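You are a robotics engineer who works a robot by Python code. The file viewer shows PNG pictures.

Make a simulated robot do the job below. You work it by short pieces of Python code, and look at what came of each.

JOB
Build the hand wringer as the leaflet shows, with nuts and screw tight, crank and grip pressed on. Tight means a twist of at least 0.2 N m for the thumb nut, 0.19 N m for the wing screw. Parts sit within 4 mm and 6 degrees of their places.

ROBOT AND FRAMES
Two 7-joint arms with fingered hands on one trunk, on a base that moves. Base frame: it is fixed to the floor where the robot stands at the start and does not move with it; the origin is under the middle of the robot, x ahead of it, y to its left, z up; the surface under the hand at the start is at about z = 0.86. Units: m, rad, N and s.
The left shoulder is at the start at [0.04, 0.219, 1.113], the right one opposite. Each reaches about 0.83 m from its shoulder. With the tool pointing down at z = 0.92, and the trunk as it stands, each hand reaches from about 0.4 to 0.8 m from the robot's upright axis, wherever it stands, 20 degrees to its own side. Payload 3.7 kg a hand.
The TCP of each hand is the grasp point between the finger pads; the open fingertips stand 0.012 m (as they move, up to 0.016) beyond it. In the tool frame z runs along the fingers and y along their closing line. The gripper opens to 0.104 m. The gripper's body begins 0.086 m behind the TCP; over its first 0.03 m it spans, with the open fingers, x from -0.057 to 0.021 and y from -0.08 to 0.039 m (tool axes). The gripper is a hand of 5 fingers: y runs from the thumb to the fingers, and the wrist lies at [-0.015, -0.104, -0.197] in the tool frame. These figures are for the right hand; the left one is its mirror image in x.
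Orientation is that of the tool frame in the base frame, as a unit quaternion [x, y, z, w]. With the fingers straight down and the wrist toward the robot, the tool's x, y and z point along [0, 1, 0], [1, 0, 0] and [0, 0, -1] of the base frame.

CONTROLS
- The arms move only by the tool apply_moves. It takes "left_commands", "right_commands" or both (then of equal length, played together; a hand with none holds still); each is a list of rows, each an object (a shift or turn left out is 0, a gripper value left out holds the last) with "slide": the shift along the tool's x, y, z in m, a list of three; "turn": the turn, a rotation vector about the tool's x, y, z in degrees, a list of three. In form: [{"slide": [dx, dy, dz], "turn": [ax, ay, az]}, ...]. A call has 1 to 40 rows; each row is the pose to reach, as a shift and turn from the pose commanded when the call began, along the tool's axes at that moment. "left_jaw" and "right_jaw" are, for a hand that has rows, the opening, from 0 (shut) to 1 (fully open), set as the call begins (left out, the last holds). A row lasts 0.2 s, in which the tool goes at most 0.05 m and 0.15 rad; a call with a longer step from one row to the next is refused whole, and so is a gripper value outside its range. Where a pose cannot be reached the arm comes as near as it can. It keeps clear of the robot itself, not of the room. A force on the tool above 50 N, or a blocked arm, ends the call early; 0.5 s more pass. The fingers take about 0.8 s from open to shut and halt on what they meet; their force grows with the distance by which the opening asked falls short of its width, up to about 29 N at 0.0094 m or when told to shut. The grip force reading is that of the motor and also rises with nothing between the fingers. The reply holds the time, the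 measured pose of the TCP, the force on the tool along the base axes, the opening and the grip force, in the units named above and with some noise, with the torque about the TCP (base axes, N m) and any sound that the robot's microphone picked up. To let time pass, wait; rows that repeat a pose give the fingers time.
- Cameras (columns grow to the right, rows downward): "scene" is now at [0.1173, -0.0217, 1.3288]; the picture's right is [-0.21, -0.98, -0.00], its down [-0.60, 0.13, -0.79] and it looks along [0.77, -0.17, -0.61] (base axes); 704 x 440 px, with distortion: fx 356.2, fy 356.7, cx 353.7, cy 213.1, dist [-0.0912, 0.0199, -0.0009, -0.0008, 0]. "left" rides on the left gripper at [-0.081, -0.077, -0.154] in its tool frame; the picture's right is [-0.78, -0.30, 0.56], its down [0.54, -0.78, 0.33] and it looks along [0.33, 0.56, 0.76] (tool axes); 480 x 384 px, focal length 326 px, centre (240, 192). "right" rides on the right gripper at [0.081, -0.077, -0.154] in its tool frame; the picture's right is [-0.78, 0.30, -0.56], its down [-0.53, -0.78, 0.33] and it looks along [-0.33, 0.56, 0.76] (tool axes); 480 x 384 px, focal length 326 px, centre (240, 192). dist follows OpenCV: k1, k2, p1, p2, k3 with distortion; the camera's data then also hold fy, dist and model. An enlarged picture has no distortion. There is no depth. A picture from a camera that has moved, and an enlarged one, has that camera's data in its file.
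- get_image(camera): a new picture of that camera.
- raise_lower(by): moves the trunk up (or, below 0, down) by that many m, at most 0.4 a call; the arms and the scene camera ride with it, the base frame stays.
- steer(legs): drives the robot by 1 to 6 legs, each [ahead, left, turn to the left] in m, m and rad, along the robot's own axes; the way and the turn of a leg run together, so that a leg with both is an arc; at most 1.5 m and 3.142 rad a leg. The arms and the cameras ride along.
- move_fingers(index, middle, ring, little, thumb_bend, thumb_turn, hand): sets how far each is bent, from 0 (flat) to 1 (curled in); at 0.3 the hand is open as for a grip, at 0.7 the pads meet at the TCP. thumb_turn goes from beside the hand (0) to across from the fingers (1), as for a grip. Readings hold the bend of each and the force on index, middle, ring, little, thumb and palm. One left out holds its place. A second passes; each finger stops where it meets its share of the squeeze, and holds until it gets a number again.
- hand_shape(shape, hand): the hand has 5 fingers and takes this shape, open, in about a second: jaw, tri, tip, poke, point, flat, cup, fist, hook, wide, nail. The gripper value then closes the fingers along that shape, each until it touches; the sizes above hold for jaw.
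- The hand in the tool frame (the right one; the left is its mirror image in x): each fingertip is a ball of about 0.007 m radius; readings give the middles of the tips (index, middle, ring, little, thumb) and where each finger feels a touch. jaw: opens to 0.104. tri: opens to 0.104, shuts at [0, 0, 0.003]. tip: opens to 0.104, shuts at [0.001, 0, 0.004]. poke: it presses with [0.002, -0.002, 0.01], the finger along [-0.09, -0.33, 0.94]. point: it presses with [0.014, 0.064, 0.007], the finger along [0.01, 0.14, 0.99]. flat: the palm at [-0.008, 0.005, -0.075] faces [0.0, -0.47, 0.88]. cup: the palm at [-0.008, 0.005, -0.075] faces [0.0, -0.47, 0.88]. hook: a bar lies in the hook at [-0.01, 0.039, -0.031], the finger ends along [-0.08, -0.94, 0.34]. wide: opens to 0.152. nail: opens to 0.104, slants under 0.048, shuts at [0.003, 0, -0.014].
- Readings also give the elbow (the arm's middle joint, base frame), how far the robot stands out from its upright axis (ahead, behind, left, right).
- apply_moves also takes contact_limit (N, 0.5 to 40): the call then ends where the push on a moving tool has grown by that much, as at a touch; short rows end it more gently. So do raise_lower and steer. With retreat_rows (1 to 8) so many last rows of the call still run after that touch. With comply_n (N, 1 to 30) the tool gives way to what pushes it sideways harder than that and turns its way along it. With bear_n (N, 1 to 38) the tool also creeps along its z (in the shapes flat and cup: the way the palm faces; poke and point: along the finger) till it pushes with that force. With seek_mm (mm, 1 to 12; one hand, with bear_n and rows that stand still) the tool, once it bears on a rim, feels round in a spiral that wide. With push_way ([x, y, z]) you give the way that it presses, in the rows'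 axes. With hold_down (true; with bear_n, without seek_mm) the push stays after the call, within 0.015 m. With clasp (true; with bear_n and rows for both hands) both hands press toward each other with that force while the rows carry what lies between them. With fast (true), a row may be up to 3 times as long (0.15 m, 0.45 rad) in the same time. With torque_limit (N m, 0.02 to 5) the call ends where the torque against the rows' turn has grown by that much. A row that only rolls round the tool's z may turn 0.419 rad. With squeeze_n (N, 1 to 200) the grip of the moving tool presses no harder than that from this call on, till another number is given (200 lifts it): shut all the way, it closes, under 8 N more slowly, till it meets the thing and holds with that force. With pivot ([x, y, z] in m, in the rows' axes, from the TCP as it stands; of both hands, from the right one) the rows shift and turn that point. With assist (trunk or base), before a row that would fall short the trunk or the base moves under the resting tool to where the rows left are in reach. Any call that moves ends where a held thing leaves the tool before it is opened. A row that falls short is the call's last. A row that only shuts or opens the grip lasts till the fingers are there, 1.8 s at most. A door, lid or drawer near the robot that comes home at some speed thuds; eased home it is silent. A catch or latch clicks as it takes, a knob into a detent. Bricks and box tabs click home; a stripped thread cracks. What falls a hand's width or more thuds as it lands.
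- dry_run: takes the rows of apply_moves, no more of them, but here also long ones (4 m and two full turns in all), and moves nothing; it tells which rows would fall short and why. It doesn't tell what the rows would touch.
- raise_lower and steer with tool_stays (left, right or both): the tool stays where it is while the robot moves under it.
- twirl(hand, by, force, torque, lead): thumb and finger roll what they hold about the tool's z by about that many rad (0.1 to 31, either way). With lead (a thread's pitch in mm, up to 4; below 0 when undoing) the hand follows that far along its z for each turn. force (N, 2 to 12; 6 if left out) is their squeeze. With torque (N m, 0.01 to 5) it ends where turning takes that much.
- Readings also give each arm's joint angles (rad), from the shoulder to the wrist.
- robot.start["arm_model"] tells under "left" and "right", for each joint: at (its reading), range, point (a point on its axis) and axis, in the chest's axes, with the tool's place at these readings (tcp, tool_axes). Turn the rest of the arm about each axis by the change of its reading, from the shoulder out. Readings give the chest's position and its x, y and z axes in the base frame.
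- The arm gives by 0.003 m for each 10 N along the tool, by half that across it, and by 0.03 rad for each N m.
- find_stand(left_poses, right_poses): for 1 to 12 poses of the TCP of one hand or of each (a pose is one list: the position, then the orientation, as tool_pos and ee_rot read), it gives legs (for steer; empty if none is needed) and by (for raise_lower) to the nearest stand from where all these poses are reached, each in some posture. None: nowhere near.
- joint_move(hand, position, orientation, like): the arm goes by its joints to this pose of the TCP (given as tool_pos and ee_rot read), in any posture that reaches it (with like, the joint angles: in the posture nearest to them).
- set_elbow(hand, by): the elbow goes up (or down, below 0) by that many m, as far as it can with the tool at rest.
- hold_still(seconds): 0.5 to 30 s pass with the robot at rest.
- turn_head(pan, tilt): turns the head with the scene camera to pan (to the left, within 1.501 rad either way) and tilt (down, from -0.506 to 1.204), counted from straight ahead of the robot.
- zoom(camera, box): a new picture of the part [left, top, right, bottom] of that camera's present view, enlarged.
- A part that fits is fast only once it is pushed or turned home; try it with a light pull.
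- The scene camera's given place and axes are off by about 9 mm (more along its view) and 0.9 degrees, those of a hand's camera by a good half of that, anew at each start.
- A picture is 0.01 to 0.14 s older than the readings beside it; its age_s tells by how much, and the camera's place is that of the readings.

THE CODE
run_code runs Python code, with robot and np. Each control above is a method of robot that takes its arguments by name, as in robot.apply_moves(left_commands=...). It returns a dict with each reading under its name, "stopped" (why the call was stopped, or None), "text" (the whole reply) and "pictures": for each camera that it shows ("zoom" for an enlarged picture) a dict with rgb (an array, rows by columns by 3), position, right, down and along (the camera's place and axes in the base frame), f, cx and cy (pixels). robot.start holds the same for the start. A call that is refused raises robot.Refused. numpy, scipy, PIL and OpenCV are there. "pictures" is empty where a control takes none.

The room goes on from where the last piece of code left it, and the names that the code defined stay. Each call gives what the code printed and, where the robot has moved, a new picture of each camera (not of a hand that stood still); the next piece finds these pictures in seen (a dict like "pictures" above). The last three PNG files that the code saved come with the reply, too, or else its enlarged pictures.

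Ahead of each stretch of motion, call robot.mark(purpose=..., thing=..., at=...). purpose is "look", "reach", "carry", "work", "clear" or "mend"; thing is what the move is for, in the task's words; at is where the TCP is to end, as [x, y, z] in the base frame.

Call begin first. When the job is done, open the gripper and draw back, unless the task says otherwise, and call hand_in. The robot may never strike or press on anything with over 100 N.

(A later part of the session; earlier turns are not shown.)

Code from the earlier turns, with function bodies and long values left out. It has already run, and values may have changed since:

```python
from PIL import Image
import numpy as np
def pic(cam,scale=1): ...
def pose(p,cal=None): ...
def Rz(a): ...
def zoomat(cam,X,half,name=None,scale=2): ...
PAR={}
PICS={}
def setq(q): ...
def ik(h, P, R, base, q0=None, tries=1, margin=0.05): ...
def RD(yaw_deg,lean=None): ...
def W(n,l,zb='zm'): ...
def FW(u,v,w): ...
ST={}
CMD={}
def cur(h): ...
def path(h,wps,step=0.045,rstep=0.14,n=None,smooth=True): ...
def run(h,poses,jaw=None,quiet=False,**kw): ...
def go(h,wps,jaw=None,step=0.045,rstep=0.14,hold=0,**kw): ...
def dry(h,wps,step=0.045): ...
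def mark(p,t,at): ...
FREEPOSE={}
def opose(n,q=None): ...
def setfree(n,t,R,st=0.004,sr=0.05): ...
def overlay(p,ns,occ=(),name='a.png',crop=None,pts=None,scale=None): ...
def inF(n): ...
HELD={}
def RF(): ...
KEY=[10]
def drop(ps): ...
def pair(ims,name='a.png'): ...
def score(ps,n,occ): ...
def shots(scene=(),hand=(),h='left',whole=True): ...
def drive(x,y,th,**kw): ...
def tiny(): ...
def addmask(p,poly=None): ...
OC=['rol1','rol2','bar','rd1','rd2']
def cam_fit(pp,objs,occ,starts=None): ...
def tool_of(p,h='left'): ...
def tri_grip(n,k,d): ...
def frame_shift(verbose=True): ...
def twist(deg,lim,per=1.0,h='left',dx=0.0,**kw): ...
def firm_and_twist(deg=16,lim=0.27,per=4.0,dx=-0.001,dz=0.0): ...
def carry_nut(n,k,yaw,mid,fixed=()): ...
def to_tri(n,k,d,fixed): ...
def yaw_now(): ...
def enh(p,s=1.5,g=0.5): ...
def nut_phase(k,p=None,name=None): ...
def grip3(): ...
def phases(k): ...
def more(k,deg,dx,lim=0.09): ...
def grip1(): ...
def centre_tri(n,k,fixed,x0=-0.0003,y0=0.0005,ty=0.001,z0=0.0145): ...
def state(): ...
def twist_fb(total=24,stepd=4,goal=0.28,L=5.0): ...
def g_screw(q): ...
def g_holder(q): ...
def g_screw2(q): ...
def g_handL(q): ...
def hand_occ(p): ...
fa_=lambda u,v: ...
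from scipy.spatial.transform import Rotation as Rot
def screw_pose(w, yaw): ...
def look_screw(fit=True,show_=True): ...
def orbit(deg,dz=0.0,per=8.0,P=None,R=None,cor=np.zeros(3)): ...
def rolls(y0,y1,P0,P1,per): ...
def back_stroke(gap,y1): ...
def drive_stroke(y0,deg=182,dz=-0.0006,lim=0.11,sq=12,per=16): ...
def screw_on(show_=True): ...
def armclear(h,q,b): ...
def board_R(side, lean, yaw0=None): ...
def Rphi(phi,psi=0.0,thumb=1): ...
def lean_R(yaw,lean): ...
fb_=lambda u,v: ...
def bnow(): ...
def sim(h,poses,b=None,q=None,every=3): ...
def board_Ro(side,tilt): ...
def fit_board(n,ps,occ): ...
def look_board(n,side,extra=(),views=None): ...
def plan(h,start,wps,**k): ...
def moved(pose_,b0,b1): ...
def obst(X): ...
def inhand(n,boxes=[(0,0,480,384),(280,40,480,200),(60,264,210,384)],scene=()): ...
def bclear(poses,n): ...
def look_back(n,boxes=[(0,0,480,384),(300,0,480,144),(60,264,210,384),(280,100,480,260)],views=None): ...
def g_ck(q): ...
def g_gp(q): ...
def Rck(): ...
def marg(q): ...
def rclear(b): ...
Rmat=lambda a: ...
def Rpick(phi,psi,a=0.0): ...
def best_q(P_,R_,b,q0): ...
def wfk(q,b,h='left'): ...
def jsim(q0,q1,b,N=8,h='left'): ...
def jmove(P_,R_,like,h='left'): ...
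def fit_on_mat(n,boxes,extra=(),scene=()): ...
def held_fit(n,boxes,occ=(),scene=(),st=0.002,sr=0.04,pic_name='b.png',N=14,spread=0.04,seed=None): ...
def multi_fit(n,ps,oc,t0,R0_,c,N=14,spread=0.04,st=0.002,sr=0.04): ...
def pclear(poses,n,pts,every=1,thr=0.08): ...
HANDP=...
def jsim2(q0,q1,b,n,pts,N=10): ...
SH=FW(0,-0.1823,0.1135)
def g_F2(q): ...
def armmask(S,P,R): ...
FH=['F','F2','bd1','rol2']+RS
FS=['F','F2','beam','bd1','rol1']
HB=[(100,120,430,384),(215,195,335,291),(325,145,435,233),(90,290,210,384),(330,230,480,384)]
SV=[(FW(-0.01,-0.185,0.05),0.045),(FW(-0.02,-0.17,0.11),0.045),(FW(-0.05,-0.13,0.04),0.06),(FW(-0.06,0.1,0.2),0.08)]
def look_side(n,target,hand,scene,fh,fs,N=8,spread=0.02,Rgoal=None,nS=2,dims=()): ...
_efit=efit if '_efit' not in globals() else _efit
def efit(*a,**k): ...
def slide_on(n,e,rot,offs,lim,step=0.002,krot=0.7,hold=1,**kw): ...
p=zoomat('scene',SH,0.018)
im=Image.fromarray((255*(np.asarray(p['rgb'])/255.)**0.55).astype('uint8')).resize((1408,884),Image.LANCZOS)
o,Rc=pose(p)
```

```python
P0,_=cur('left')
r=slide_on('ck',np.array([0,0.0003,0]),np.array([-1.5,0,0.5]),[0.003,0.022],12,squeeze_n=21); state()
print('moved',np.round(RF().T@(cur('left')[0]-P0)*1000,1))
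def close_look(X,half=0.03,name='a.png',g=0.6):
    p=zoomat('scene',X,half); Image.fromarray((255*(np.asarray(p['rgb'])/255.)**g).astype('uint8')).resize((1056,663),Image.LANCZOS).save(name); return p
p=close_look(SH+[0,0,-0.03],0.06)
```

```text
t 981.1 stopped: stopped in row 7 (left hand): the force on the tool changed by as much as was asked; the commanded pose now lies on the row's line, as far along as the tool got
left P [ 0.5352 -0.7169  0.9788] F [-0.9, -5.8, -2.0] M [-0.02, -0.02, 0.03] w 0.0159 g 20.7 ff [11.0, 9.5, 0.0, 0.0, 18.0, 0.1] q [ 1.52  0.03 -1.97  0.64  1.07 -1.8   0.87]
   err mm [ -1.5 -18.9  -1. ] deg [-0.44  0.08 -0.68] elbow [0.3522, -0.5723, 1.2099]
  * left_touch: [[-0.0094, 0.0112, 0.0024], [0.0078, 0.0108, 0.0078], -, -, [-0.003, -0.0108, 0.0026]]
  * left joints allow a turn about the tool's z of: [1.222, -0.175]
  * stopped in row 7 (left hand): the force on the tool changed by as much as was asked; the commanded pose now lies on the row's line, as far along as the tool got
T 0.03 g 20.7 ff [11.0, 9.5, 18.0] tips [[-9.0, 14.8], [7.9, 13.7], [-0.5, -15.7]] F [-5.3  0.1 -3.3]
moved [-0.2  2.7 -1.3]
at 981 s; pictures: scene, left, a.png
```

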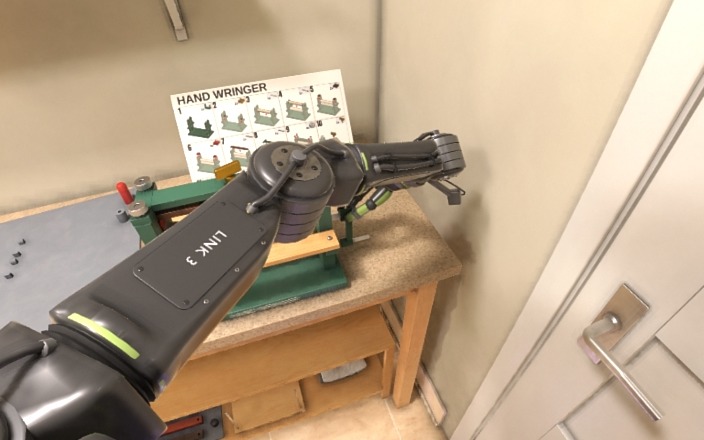

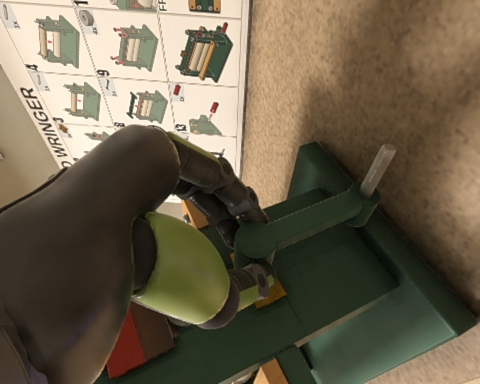

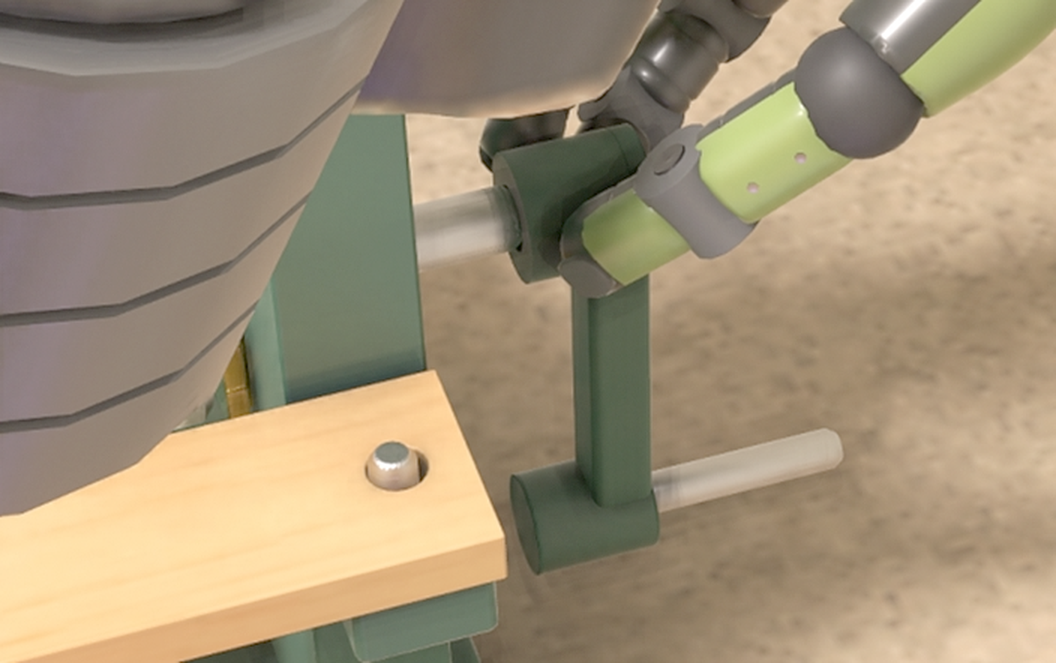

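```python
p=zoomat('scene',SH,0.018); im=Image.fromarray((255*(np.asarray(p['rgb'])/255.)**0.55).astype('uint8')).resize((1408,884),Image.LANCZOS); im.save('c.png')
e,rot=look_side('ck',SH,HB,SV,FH,FS); im.save('c.png')
```

```text
hand only hand 0.71 scene 0.49 mouth uvw mm [-0.5  0.8 -1.9] rot uvw [ 0.78 -1.24  0.37]
scene 0.8 hand 0.40 scene 0.76 mouth uvw mm [-0.6  1.8 -1.8] rot uvw [ 0.78 -1.24  0.37]
joint     hand 0.66 scene 0.74 mouth uvw mm [-0.2  1.6 -2.2] rot uvw [ 0.75 -1.2   0.35]
cams 0.67 0.53 fit-cmd [ 1.3  0.6 -0.4] scene shift [-0.4  0.2  0.1] tips on part [[13.5, -9.7, 17.8], [15.4, 4.3, 8.4], [-14.8, 4.5, 13.8]] {}
at 981 s; pictures: a.png, b.png, c.png
```

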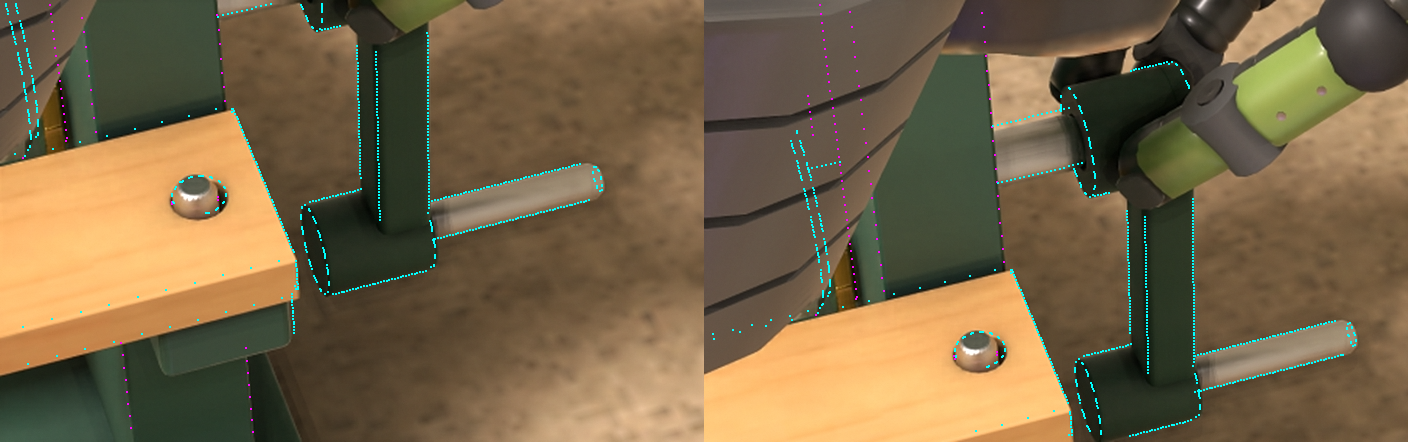

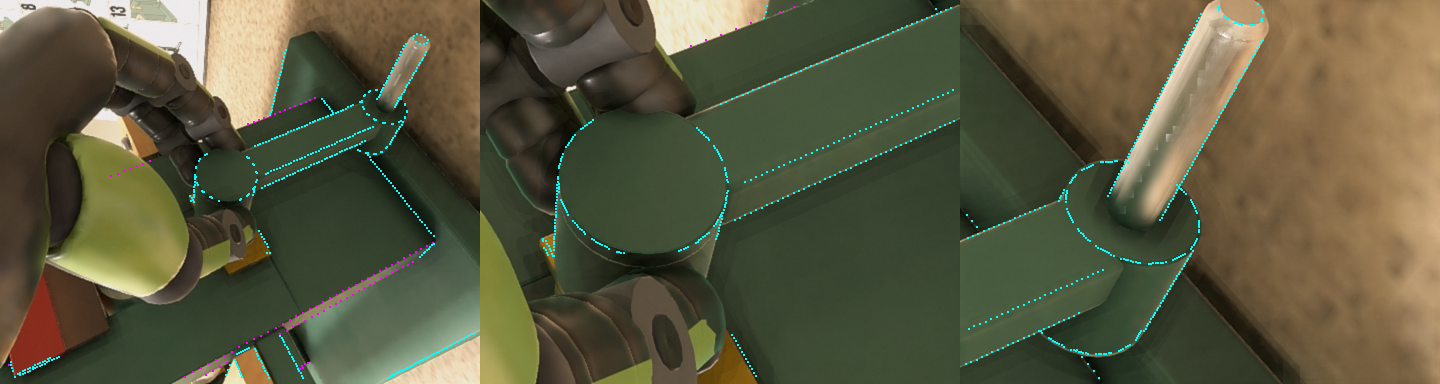

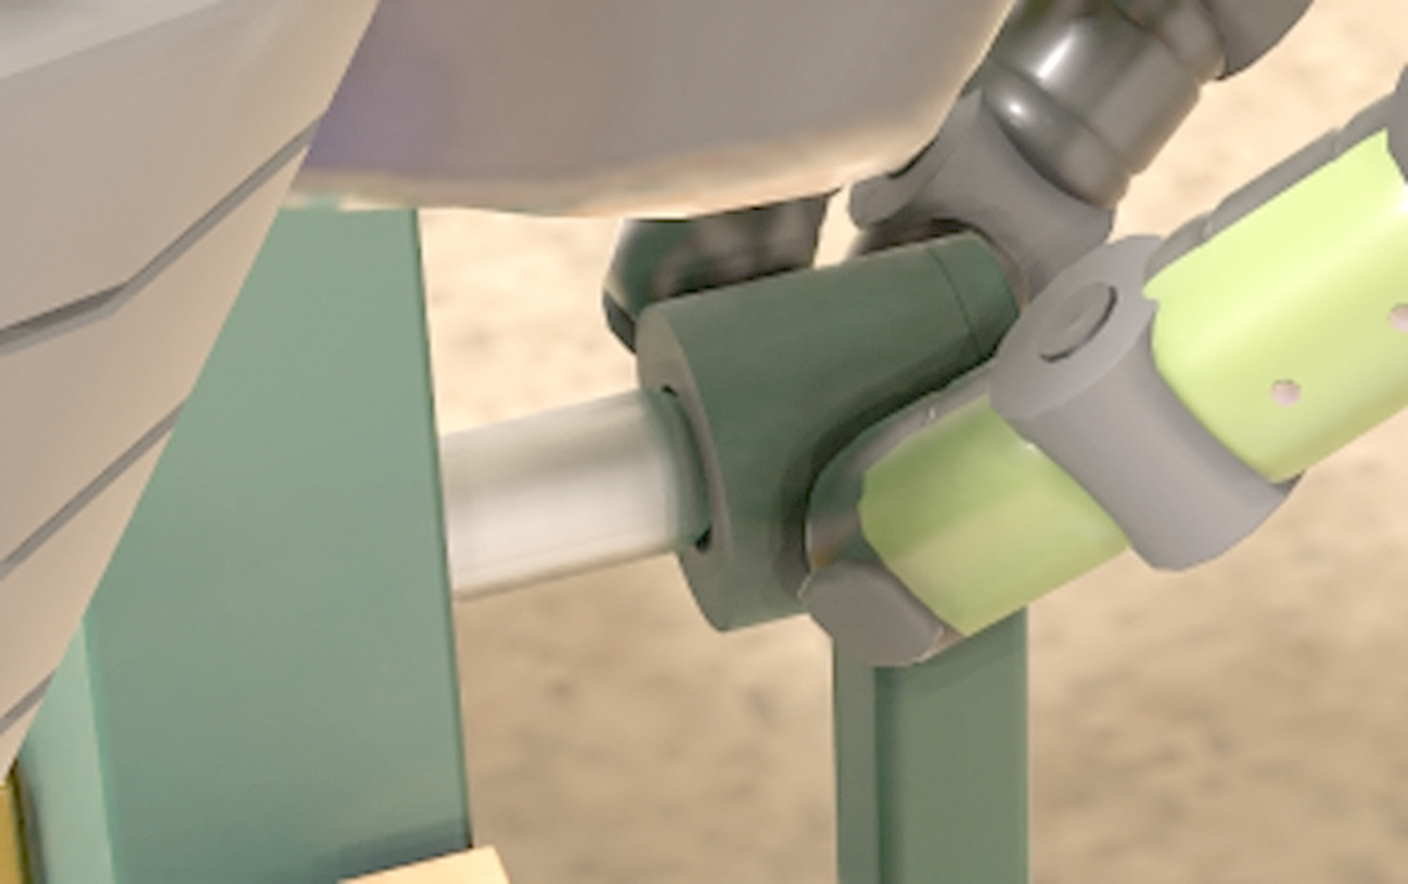

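```python
P,R=CMD['left']; P0,_=cur('left'); pw=R.T@RF()@np.array([0,1.,0]); print(pw)
r=run('left',[(P,R)]*3,bear_n=15,seek_mm=4,push_way=[float(x) for x in pw]); state()
print('moved',np.round(RF().T@(cur('left')[0]-P0)*1000,1))
p=close_look(SH+[0,0,-0.03],0.06)
```

```text
[ 0.6247 -0.0405  0.7798]
t 985.8 stopped: stopped in row 3 (left hand): it sank and bears again, or is held from two sides; the commanded pose is now the measured one
left P [ 0.5355 -0.6969  0.9808] F [0.4, -7.3, -3.2] M [0.03, 0.0, 0.03] w 0.0164 g 21.0 ff [12.2, 9.5, 0.0, 0.0, 18.0, 0.1] q [ 1.54  0.13 -1.96  0.84  1.06 -1.84  0.94]
   err mm [ 0.3 20.   2. ] deg [ 0.23 -0.17 -0.64] elbow [0.3739, -0.5524, 1.2174]
  * left_mean force: [-1.01, -4.59, -0.65]
  * left_touch: [[-0.0075, 0.0118, 0.0014], [0.0074, 0.0113, 0.0081], -, -, [-0.0021, -0.011, 0.0028]]
  * right_mean force: [-0.08, 0.11, 0.04]
  * left joints allow a turn about the tool's z of: [1.396, -0.524]
  * the left tool went since the first touch: [0.0004, 0.02, 0.0022]
  * heard: snap
  * stopped in row 3 (left hand): it sank and bears again, or is held from two sides; the commanded pose is now the measured one
T 0.03 g 21.0 ff [12.2, 9.5, 18.0] tips [[-9.0, 14.7], [7.9, 13.7], [-0.5, -15.7]] F [-6.8  1.8 -3.8]
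moved [-1.2 20.   2. ]
at 986 s; pictures: scene, left, a.png
```

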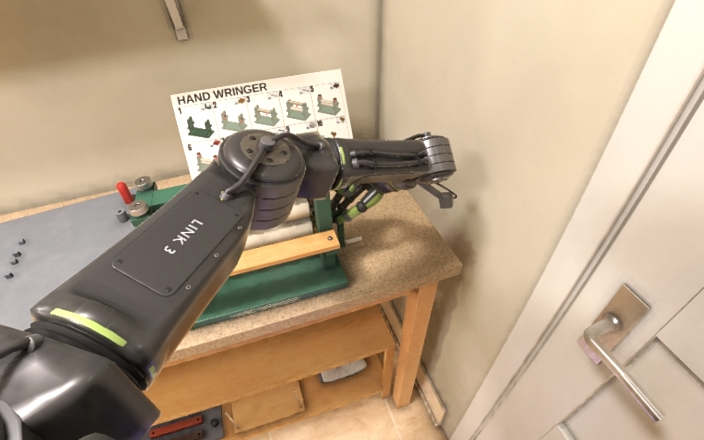

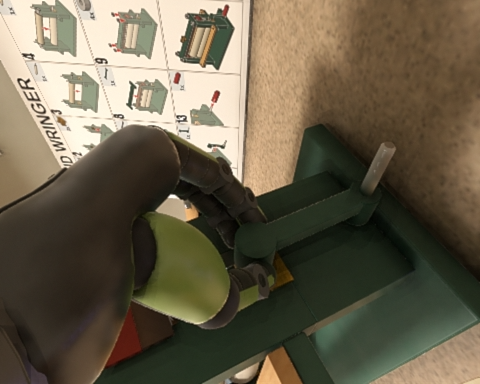

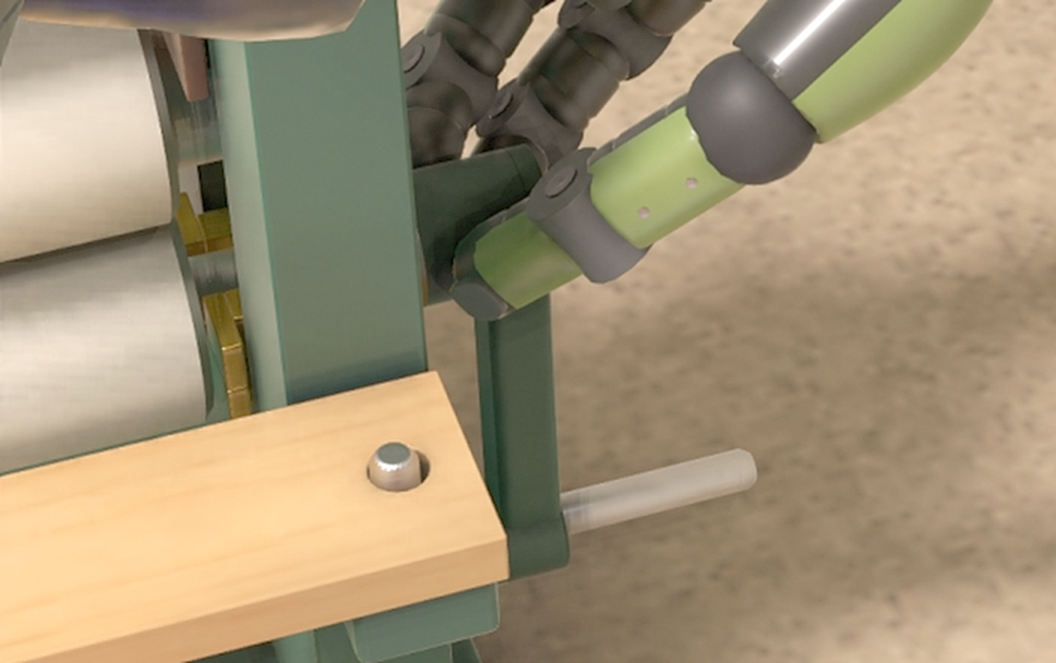

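```python
SV=[(FW(-0.01,-0.185,0.05),0.045),(FW(-0.02,-0.16,0.11),0.045),(FW(-0.05,-0.13,0.04),0.06),(FW(-0.06,0.1,0.2),0.08)]
FS=['F','bd1','F2','beam','rol1']
e,rot=look_side('ck',SH,HB,SV,FH,FS)
P,R=CMD['left']; P0,_=cur('left'); mark('work','crank',P-RF()@np.array([0,0.006,0]))
r=go('left',[(P-RF()@np.array([0,0.009,0.0005]),R)],step=0.0015,hold=0,contact_limit=12); state()
print('moved',np.round(RF().T@(cur('left')[0]-P0)*1000,1))
p=close_look(SH+[0,0,-0.03],0.06,'c.png')
```

```text
hand only hand 0.71 scene 0.31 mouth uvw mm [-1.9 20.2  0.5] rot uvw [-0.08 -1.32  0.06]
scene 1.5 hand 0.27 scene 0.74 mouth uvw mm [-2.  21.5  1. ] rot uvw [-0.08 -1.32  0.06]
joint     hand 0.65 scene 0.73 mouth uvw mm [-1.2 21.3  0.2] rot uvw [-0.1  -1.05  0.07]
cams 0.71 0.87 fit-cmd [0.5 0.3 1.2] scene shift [0.4 0.1 0.2] tips on part [[12.8, -7.3, 19.5], [14.6, 5.6, 8.6], [-15.6, 5.4, 13.8]] {}
t 987.4 stopped: None
left P [ 0.5359 -0.6971  0.9809] F [-1.6, 5.8, -0.1] M [0.09, 0.02, 0.07] w 0.0161 g 21.2 ff [10.5, 8.9, 0.0, 0.0, 19.4, 0.0] q [ 1.53  0.1  -1.96  0.77  1.05 -1.83  0.91]
   err mm [1.1 8.8 0.6] deg [ 0.53 -0.03  0.32] elbow [0.3684, -0.559, 1.2111]
  * left_touch: [[-0.0081, 0.0106, 0.0018], [0.0076, 0.0102, 0.0088], -, -, [-0.0021, -0.0115, 0.0029]]
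  * left joints allow a turn about the tool's z of: [1.222, -0.349]
T 0.07 g 21.2 ff [10.5, 8.9, 19.4] tips [[-8.2, 15.4], [8.6, 14.2], [-0.5, -16.1]] F [ 3.1 -2.2  4.7]
moved [ 0.4 -0.2  0.1]
at 987 s; pictures: scene, a.png, b.png, c.png
```

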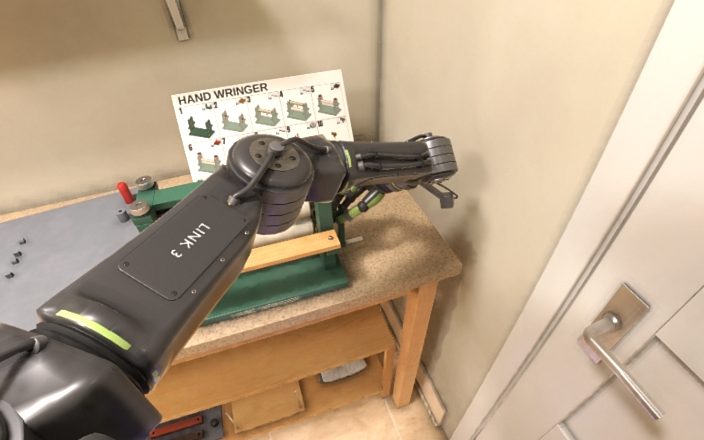

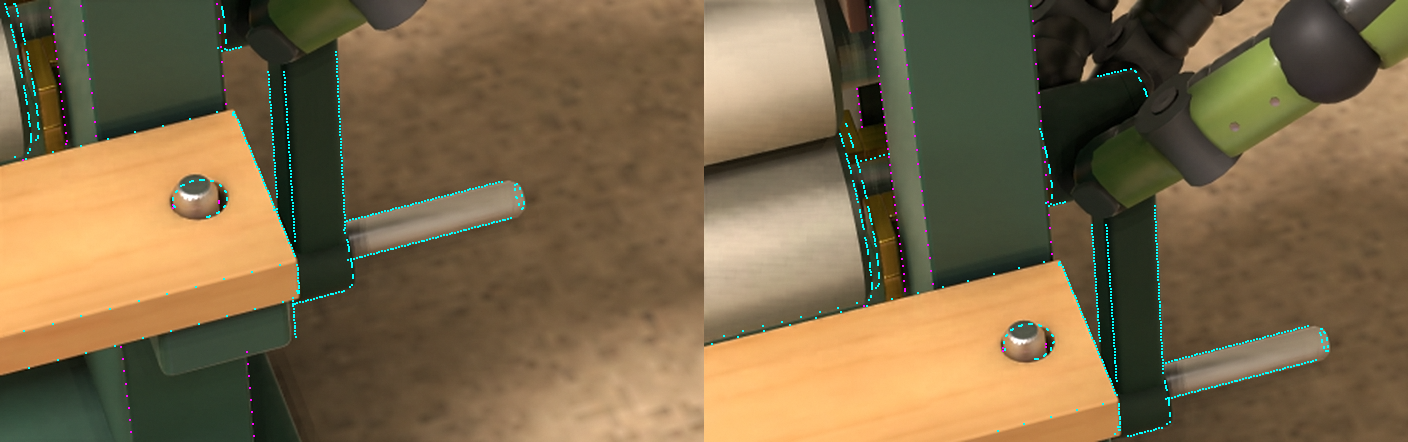

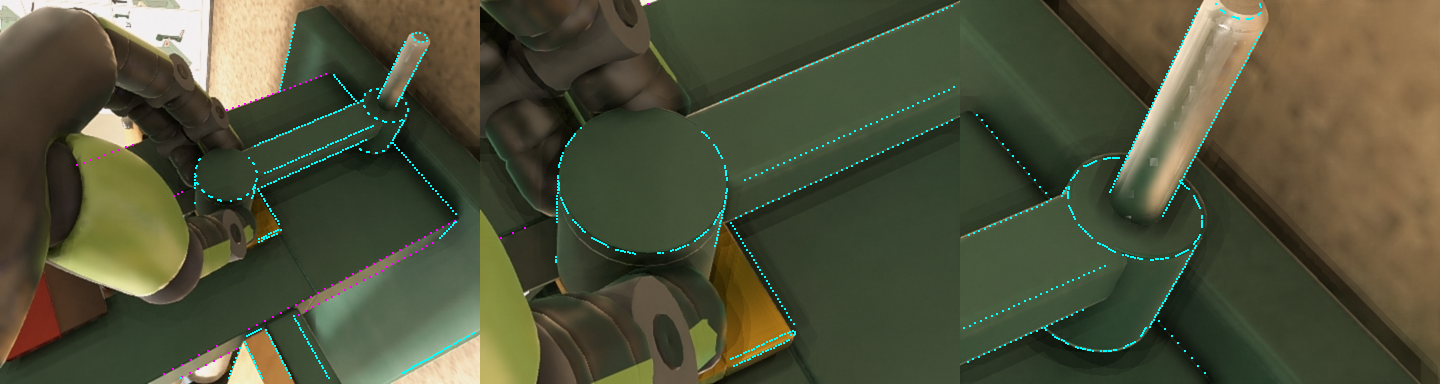

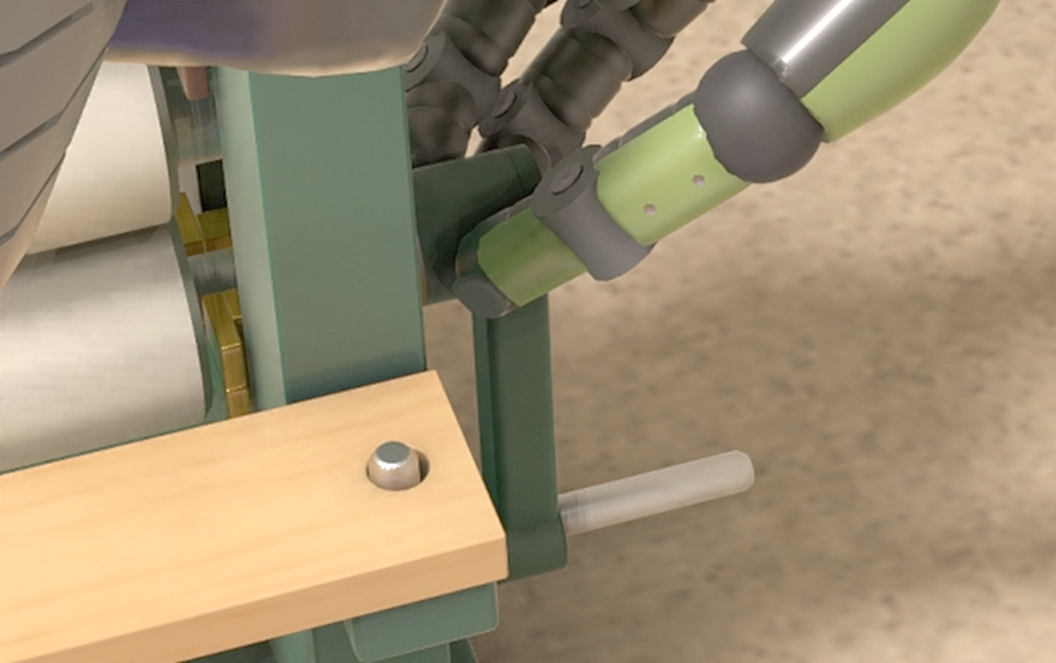

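```python
CKT,CKR=opose('ck'); setfree('ck',FW(-0.0003,-0.1610,0.1135),Rot.from_rotvec(RF()@np.array([0,np.radians(-1.1),0])).as_matrix()@Rck())
def pin_tip(): t,Ro=opose('ck'); return t+Ro@np.array([0,-PAR['kL'],PAR['kt']])
print(RF().T@(pin_tip()-FW(0,0,0)))
o,_=pose(pic('scene')); b=bnow(); CAMREL=Rz(-b[2])@(o-np.array([b[0],b[1],b[3]])); print(CAMREL)
def los_clear(q,b,X):
    c,Pw=armclear('left',q,b); o=Rz(b[2])@CAMREL+np.array([b[0],b[1],b[3]]); d=(X-o)/np.linalg.norm(X-o); out=9
    for a_,b_,rad in((Pw[1],Pw[3],0.062),(Pw[3],Pw[3],0.075),(Pw[3],Pw[5],0.05),(Pw[5],Pw[6],0.045)):
        for f in np.linspace(0,1,10): Y=a_+(b_-a_)*f-o; out=min(out,np.linalg.norm(Y-d*(Y@d))-rad)
    return out
qk=np.array(ST['left_joint angles'])
for bb in((-0.05,-0.485,-0.76),(-0.02,-0.485,-0.76),(0.01,-0.485,-0.76),(0.0,-0.52,-0.8),(0.03,-0.5,-0.7)):
    b_=(*bb,b[3]); print(bb,round(rclear(b_),3))
    for phi,psi in((72,0),(72,10),(72,20)):
        R_=Rphi(phi,psi); q,e_,el=ik('left',FW(0,-0.274,0.036),R_,b_,qk); c,_=armclear('left',q,b_)
        print('   ',phi,psi,np.round(q,2),'%.3f'%e_,np.round(el,2),'los %.3f'%los_clear(q,b_,pin_tip()),{k:round(float(v),3) for k,v in c.items() if v<0.07})
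FREEPOSE.pop('gp',None)
for bb in((0.2,-0.38,-0.61),(0.16,-0.40,-0.65),(0.16,-0.40,-0.76)):
    b_=(*bb,b[3]); print(bb)
    for psi in(20,35):
        for q0 in([1.13,1.19,-1.94,1.48,2.28,0.68,0.8],[0.44,1.34,-1.14,1.37,1.8,0.48,1.13]):
            q,e_,el=ik('left',W('gp',[0,0,0.044]),Rpick(72,psi),b_,np.array(q0)); print('   ',psi,np.round(q,2),'%.3f'%e_,np.round(el,2),{k:round(float(v),3) for k,v in armclear('left',q,b_)[0].items() if v<0.08})
tiny()
```

```text
[ 0.0012 -0.2246  0.0335]
[0.0931 0.0268 0.2138]
(-0.05, -0.485, -0.76) -0.88
    72 0 [ 1.41  0.1  -1.84  0.76  0.97 -1.45  1.41] 0.000 [ 0.36 -0.56  1.18] los 0.008 {'frame': 0.051, 'wall': 0.013}
    72 10 [ 1.41  0.1  -1.92  0.87  0.84 -1.49  1.59] 0.000 [ 0.36 -0.56  1.18] los -0.009 {'frame': 0.063, 'wall': 0.013}
    72 20 [ 1.4   0.07 -2.    0.92  0.72 -1.55  1.75] 0.000 [ 0.36 -0.56  1.17] los -0.027 {'wall': 0.013}
(-0.02, -0.485, -0.76) -0.88
    72 0 [ 1.42  0.12 -1.84  0.9   0.96 -1.52  1.5 ] 0.000 [ 0.4  -0.55  1.18] los 0.014 {'frame': 0.033, 'wall': 0.013}
    72 10 [ 1.42  0.1  -1.92  0.99  0.84 -1.57  1.67] 0.000 [ 0.39 -0.56  1.18] los -0.004 {'frame': 0.046, 'wall': 0.013}
    72 20 [ 1.4   0.06 -2.    1.02  0.73 -1.63  1.81] 0.000 [ 0.39 -0.57  1.17] los -0.023 {'frame': 0.062, 'wall': 0.013}
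(0.01, -0.485, -0.76) -0.88
    72 0 [ 1.43  0.12 -1.84  1.01  0.96 -1.58  1.59] 0.000 [ 0.43 -0.55  1.18] los 0.019 {'frame': 0.016, 'wall': 0.013}
    72 10 [ 1.42  0.09 -1.91  1.08  0.84 -1.64  1.74] 0.000 [ 0.42 -0.56  1.18] los -0.000 {'frame': 0.03, 'wall': 0.013}
    72 20 [ 1.4   0.05 -1.99  1.1   0.73 -1.71  1.86] 0.000 [ 0.41 -0.57  1.17] los -0.020 {'frame': 0.043, 'wall': 0.013}
(0.0, -0.52, -0.8) -0.905
    72 0 [ 1.44  0.31 -1.85  1.24  0.94 -1.61  1.66] 0.000 [ 0.45 -0.56  1.19] los 0.029 {'frame': 0.005, 'wall': 0.013}
    72 10 [ 1.44  0.27 -1.92  1.3   0.83 -1.68  1.81] 0.000 [ 0.45 -0.57  1.19] los 0.008 {'frame': 0.017, 'wall': 0.013}
    72 20 [ 1.42  0.22 -2.    1.32  0.71 -1.76  1.94] 0.000 [ 0.44 -0.58  1.18] los -0.009 {'frame': 0.026, 'wall': 0.013}
(0.03, -0.5, -0.7) -0.91
    72 0 [ 1.42  0.08 -1.84  1.07  0.95 -1.61  1.62] 0.000 [ 0.44 -0.55  1.18] los 0.018 {'frame': 0.008, 'wall': 0.013}
    72 10 [ 1.42  0.04 -1.91  1.13  0.84 -1.67  1.77] 0.000 [ 0.44 -0.56  1.18] los -0.002 {'frame': 0.022, 'wall': 0.013}
    72 20 [ 1.4  -0.   -1.99  1.15  0.73 -1.74  1.89] 0.000 [ 0.43 -0.57  1.17] los -0.022 {'frame': 0.033, 'wall': 0.013}
(0.2, -0.38, -0.61)
    20 [ 1.05  1.33 -1.94  1.28  1.67  0.62  1.42] 0.000 [ 0.59 -0.02  1.18] {'table': 0.032}
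    20 [ 0.46  1.33 -1.16  1.28  1.47  0.47  1.42] 0.000 [ 0.57 -0.    1.15] {'table': 0.032}
    35 [ 1.08  1.33 -1.95  1.48  2.3   0.75  0.88] 0.000 [ 0.6  -0.02  1.18] {'table': 0.032}
    35 [ 0.42  1.33 -1.13  1.48  2.26  0.62  0.71] 0.000 [0.57 0.   1.15] {'table': 0.032}
(0.16, -0.4, -0.65)
    20 [ 1.03  1.29 -1.97  1.05  1.49  0.65  1.71] 0.000 [ 0.57 -0.06  1.17] {'table': 0.032}
    20 [ 0.52  1.29 -1.21  1.05  1.19  0.5   1.77] 0.000 [ 0.55 -0.04  1.15] {'table': 0.032}
    35 [ 1.06  1.33 -1.94  1.3   2.18  0.66  1.07] 0.000 [ 0.57 -0.05  1.18] {'table': 0.032}
    35 [ 0.43  1.32 -1.12  1.3   2.1   0.53  0.92] 0.000 [ 0.54 -0.03  1.15] {'table': 0.032}
(0.16, -0.4, -0.76)
    20 [ 0.97  1.42 -2.01  1.1   1.58  0.74  1.69] 0.000 [ 0.59 -0.08  1.19] {'table': 0.032}
    20 [ 0.33  1.42 -1.22  1.1   1.42  0.64  1.7 ] 0.000 [ 0.57 -0.06  1.17] {'table': 0.032}
    35 [ 1.    1.46 -1.99  1.35  2.17  0.74  1.16] 0.000 [ 0.58 -0.07  1.2 ] {'table': 0.032}
    35 [ 0.29  1.46 -1.17  1.35  2.12  0.67  1.08] 0.000 [ 0.57 -0.06  1.18] {'table': 0.032}
at 987 s; pictures: a.png
```

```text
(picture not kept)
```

```python
P,R=CMD['left']; Pq=P+RF()@np.array([0,0.004,0]); mark('clear','crank',Pq-R[:,2]*0.04)
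r=run('left',[(Pq,R),(Pq,R),(Pq-R[:,2]*0.008,R),(Pq-R[:,2]*0.016,R)],jaw=0.39,contact_limit=14); state()
p=close_look(SH+[0,0,-0.03],0.06,'c.png')
car2=(np.array([0.46,-0.275,1.04]),RD(-52))
wb=[(Pq-R[:,2]*0.042,R),(FW(-0.07,-0.208,0.19),Rphi(54,-4)),(FW(-0.125,-0.16,0.215),Rz(np.radians(-9))@Rphi(66,0)),(FW(-0.135,-0.07,0.225),Rz(np.radians(-20))@Rphi(78,0)),(FW(-0.132,0.04,0.235),RD(-38)),(FW(-0.13,0.15,0.215),RD(-48)),car2]
ps=path('left',wb,0.04,0.12); q=sim('left',ps,every=3); HELD['none']=(np.zeros(3),np.eye(3)); pclear(ps,'none',np.array([[0,0.03,0.004],[0,-0.03,0.004]]),1); dry('left',wb)
```

```text
t 988.9 stopped: None
left P [ 0.5351 -0.7106  0.9924] F [-0.3, -0.6, -1.3] M [-0.01, 0.01, 0.01] w 0.0417 g 0.1 ff [0.0, 0.0, 0.0, 0.0, 0.0, 0.1] q [ 1.54  0.06 -1.95  0.7   1.05 -1.83  0.87]
   err mm [-0.   3.9  2.2] deg [ 0.3  -0.01  0.15] elbow [0.3569, -0.5707, 1.2148]
  * left joints allow a turn about the tool's z of: [1.222, -0.349]
T 0.01 g 0.1 ff [0.0, 0.0, 0.0] tips [[-9.6, 27.7], [9.0, 27.6], [0.1, -28.2]] F [-1.4 -0.   0.3]
2 [ 0.47 -0.72  1.05] [ 1.71  0.21 -1.85  1.21  1.19 -1.96  1.32] 0.000 [ 0.39 -0.53  1.27] {'wall': 0.048}
5 [ 0.42 -0.65  1.08] [ 1.85  0.6  -1.78  1.99  1.2  -1.91  1.65] 0.000 [ 0.43 -0.41  1.31] {}
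8 [ 0.42 -0.53  1.09] [ 1.93  1.26 -1.71  2.46  1.15 -1.62  1.35] 0.000 [ 0.41 -0.21  1.27] {}
11 [ 0.43 -0.42  1.09] [ 1.99  1.93 -1.65  2.46  1.4  -1.34  0.55] 0.003 [ 0.28 -0.07  1.19] {}
14 [ 0.45 -0.31  1.06] [ 1.99  2.28 -1.67  2.26  1.59 -1.28 -0.13] 0.000 [ 0.18 -0.05  1.15] {}
15 [ 0.46 -0.28  1.04] [ 1.99  2.33 -1.69  2.16  1.63 -1.27 -0.33] 0.000 [ 0.16 -0.05  1.15] {}
0 [-0.014 -0.208  0.148] part {'frame': 0.05} hand {'frame': 0.036}
1 [-0.038 -0.211  0.168] part {'frame': 0.055} hand {'frame': 0.038}
2 [-0.066 -0.204  0.186] part {'frame': 0.048} hand {'frame': 0.031}
3 [-0.091 -0.189  0.199] part {'frame': 0.037} hand {'frame': 0.021}
4 [-0.113 -0.166  0.21 ] part {'frame': 0.036} hand {'frame': 0.026}
5 [-0.126 -0.136  0.217] part {'frame': 0.047} hand {'frame': 0.031}
6 [-0.131 -0.1    0.222] part {'frame': 0.057} hand {'frame': 0.039}
7 [-0.134 -0.062  0.226] part {'frame': 0.078} hand {'frame': 0.061}
8 [-0.134 -0.023  0.229] part {} hand {'frame': 0.069}
9 [-0.133  0.016  0.232] part {} hand {'frame': 0.068}
10 [-0.132  0.055  0.231] part {} hand {'frame': 0.057}
11 [-0.131  0.093  0.225] part {'frame': 0.078} hand {'frame': 0.034}
12 [-0.129  0.131  0.217] part {'frame': 0.06} hand {'frame': 0.026}
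13 [-0.125  0.168  0.206] part {'frame': 0.054} hand {'frame': 0.03}
14 [-0.117  0.203  0.191] part {'frame': 0.055} hand {'frame': 0.036}
15 [-0.108  0.238  0.176] part {'frame': 0.074} hand {'frame': 0.059}
every row is in reach
left fingertips at the last pose, as now bent (base frame): [[0.471, -0.3, 1.037], [0.485, -0.289, 1.037], [0.476, -0.251, 1.097], [0.485, -0.243, 1.103], [0.443, -0.25, 1.038]]
at 989 s; pictures: scene, left, c.png
```

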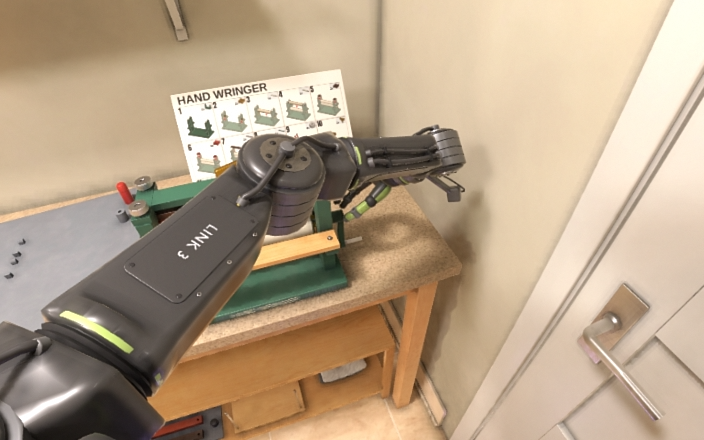

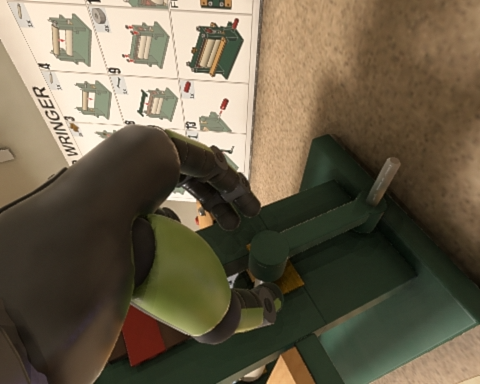

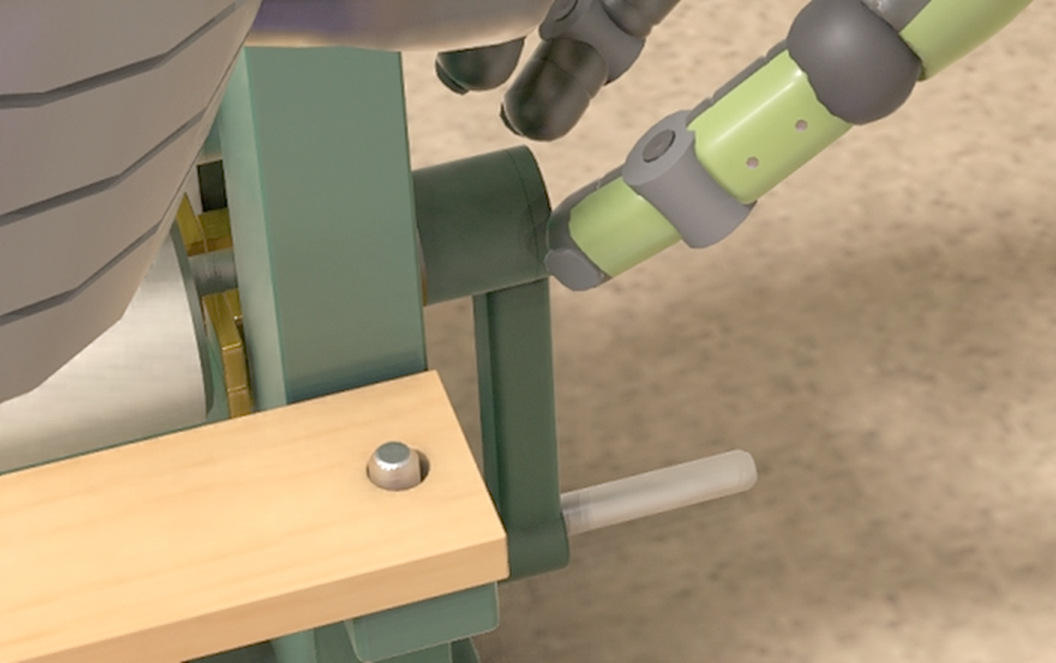

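```python
def fit_crank(hand,scene,fh,fs,extra=()):
    ps=shots(scene=scene,hand=hand); setq(PAR)
    S=[p for p in ps if p['cam']=='scene']; Hc=[p for p in ps if p['cam']=='left']; P,R=cur('left')
    if Hc: P,R=tool_of(Hc[0]); hand_occ(Hc[0])
    else: setfree('hand',P,R)
    occ=list(dict.fromkeys(OC+['ck','hand','bd1','bd2','beam','F']+list(fh)+list(extra)))
    for p in Hc: addmask(p)
    armmask(S,P,R)
    s1=cam_fit(Hc,list(fh),occ) if Hc else 0; s0=cam_fit(S,list(fs),occ); t0,R0_=opose('ck'); best=None
    for a_ in(0,0.015,-0.015,0.03,-0.03):
        setfree('ck',t0,Rot.from_rotvec(RF()@np.array([0,a_,0])).as_matrix()@R0_,np.array([0.0003,0.001,0.0003]),np.array([0.002,0.03,0.002]))
        efit([(p,['ck'],occ) for p in ps],['ck_d*'],rads=(0.0015,0.0008,0.0005),verbose=False); s_=score(ps,'ck',occ)
        if best is None or s_>best[0]: best=(s_,opose('ck'))
    setfree('ck',*best[1]); t,Ro=opose('ck')
    print('scores %.2f (scene %.2f) cams %.2f %.2f'%(best[0],score(S,'ck',occ),s1,s0),'mouth',np.round(RF().T@(t-FW(0,0,0)),4),'rot',np.round(np.degrees(RF().T@Rot.from_matrix(Ro@Rck().T).as_rotvec()),2),'pin tip',np.round(RF().T@(pin_tip()-FW(0,0,0)),4))
    for p in ps: p.pop('mask',None)
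    pair([overlay(p,list(fs)+['ck']+list(extra),occ,name=None,scale=1.0) for p in S[:2]],'a.png')
    if Hc: pair([overlay(p,list(fh)+['ck']+list(extra),occ,name=None,scale=1.0) for p in Hc[:3]],'b.png')
    drop(ps)
fit_crank(HB,SV,FH,FS)
wb=[(Pq-R[:,2]*0.042,R),(FW(-0.075,-0.222,0.19),Rphi(54,-4)),(FW(-0.14,-0.17,0.21),Rz(np.radians(-9))@Rphi(66,0)),(FW(-0.14,-0.07,0.225),Rz(np.radians(-20))@Rphi(78,0)),(FW(-0.134,0.04,0.235),RD(-38)),(FW(-0.14,0.15,0.215),RD(-48)),(np.array([0.45,-0.27,1.04]),RD(-52))]
dry('left',wb)
```

```text
scores 0.53 (scene 0.73) cams 0.69 0.81 mouth [-0.0009 -0.161   0.1135] rot [-0.13 -0.97  0.03] pin tip [ 0.0005 -0.2248  0.0337]
every row is in reach
left fingertips at the last pose, as now bent (base frame): [[0.461, -0.295, 1.037], [0.475, -0.284, 1.037], [0.466, -0.246, 1.097], [0.475, -0.238, 1.103], [0.433, -0.245, 1.038]]
at 989 s; pictures: scene, a.png, b.png
```

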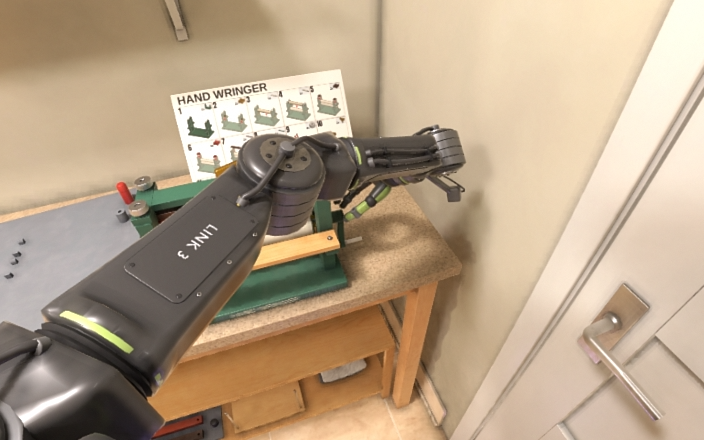

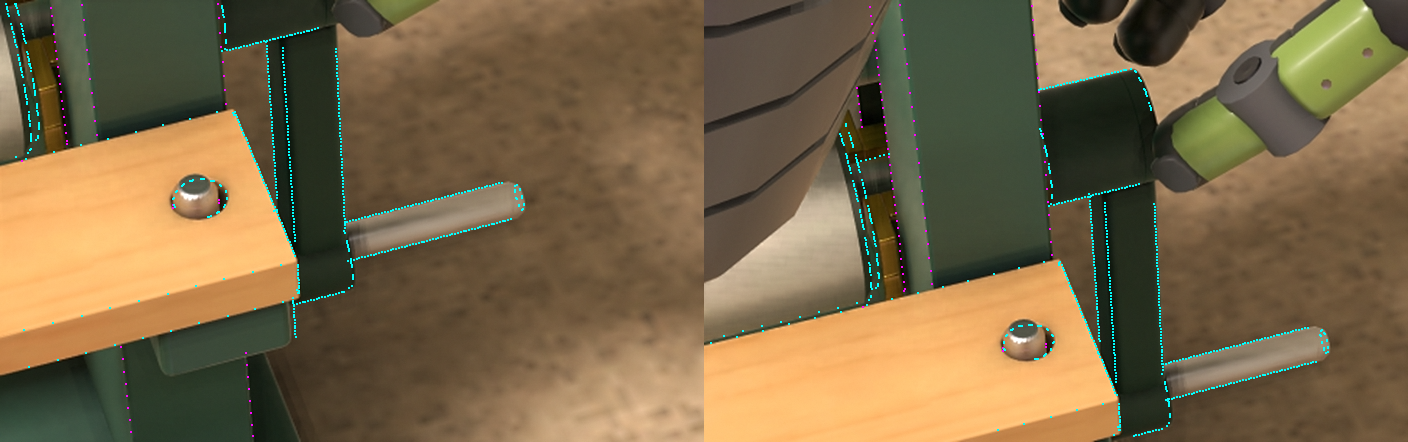

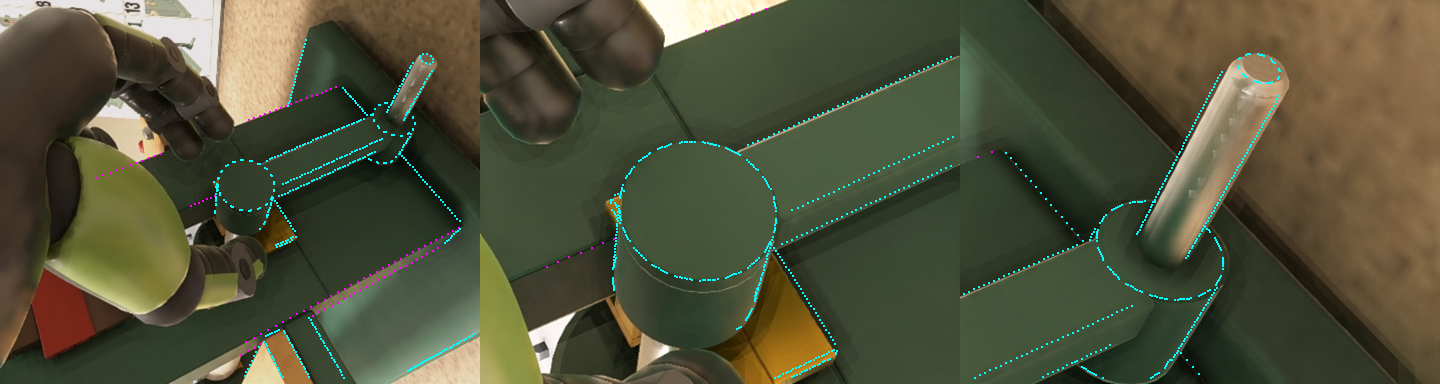

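```python
n='gp'; PHG=72; PSG=22
Rg=Rpick(PHG,PSG); Cg=W('gp',[0,0,0.0425]); Pg=Cg-0.003*Rg[:,2]
mark('reach','grip',Pg)
r=go('left',wb,step=0.04,rstep=0.12)
SG=(0.17,-0.40,-0.756); r=drive(*SG); b=bnow()
Phov=Pg-Rg[:,2]*0.035+[0,0,0.012]
qh,e_,el=ik('left',Phov,Rg,b,np.array([1.0,1.43,-2.0,1.15,1.7,0.74,1.55])); print('qh',np.round(qh,2),e_)
jsim2(np.array(ST['left_joint angles']),qh,b,'none',HANDP,10)
```

```text
t 993.2 stopped: None
left P [ 0.4517 -0.2673  1.0428] F [0.4, -1.1, -1.1] M [-0.03, -0.01, 0.01] w 0.0418 g 0.0 ff [0.0, 0.1, 0.0, 0.1, 0.0, 0.0] q [ 2.11  2.37 -1.69  2.17  1.61 -1.39 -0.34]
   err mm [1.7 2.7 2.8] deg [-0.36 -0.    0.03] elbow [0.1605, -0.0573, 1.1223]
  * left joints allow a turn about the tool's z of: [3.142, -1.047]
stand [0.1696, -0.3997, -0.759] None L [ 0.6703 -0.1818  1.0429] out [0.281, 0.29, 0.577, 0.429]
qh [ 1.    1.56 -2.02  1.26  1.6   0.74  1.63] 0.00012415775113710367
0.10 [ 0.709 -0.196  1.042] z [-0.03 -0.12 -0.99] wrist [ 0.67 -0.12  1.19] cam [ 0.59 -0.19  1.21] part lo [ 0.728 -0.2    1.038] {} {}
0.20 [ 0.749 -0.205  1.036] z [-0.03 -0.24 -0.97] wrist [ 0.7  -0.12  1.17] cam [ 0.64 -0.2   1.21] part lo [ 0.768 -0.206  1.031] {} {}
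0.30 [ 0.789 -0.212  1.027] z [ 0.   -0.35 -0.94] wrist [ 0.73 -0.12  1.16] cam [ 0.68 -0.2   1.2 ] part lo [ 0.807 -0.209  1.022] {} {}
0.40 [ 0.826 -0.215  1.015] z [ 0.05 -0.45 -0.89] wrist [ 0.75 -0.12  1.14] cam [ 0.72 -0.2   1.19] part lo [ 0.844 -0.21   1.009] {} {}
0.50 [ 0.86  -0.215  1.001] z [ 0.12 -0.55 -0.83] wrist [ 0.77 -0.12  1.11] cam [ 0.75 -0.2   1.18] part lo [ 0.876 -0.208  0.995] {} {}
0.60 [ 0.888 -0.213  0.987] z [ 0.2  -0.63 -0.75] wrist [ 0.79 -0.12  1.08] cam [ 0.77 -0.19  1.16] part lo [ 0.904 -0.205  0.98 ] {} {}
0.70 [ 0.909 -0.21   0.973] z [ 0.27 -0.7  -0.66] wrist [ 0.8  -0.11  1.06] cam [ 0.79 -0.17  1.14] part lo [ 0.925 -0.202  0.964] {} {}
0.80 [ 0.923 -0.207  0.959] z [ 0.33 -0.76 -0.56] wrist [ 0.8  -0.11  1.03] cam [ 0.8  -0.16  1.12] part lo [ 0.938 -0.199  0.95 ] {} {}
0.90 [ 0.927 -0.205  0.946] z [ 0.36 -0.82 -0.44] wrist [ 0.8 -0.1  1. ] cam [ 0.8  -0.14  1.09] part lo [ 0.924 -0.137  0.929] {} {'table': 0.061}
1.00 [ 0.922 -0.205  0.934] z [ 0.36 -0.88 -0.31] wrist [ 0.8  -0.09  0.97] cam [ 0.79 -0.11  1.07] part lo [ 0.919 -0.14   0.907] {'table': 0.054} {'table': 0.039}
at 996 s; pictures: scene, right, left
```

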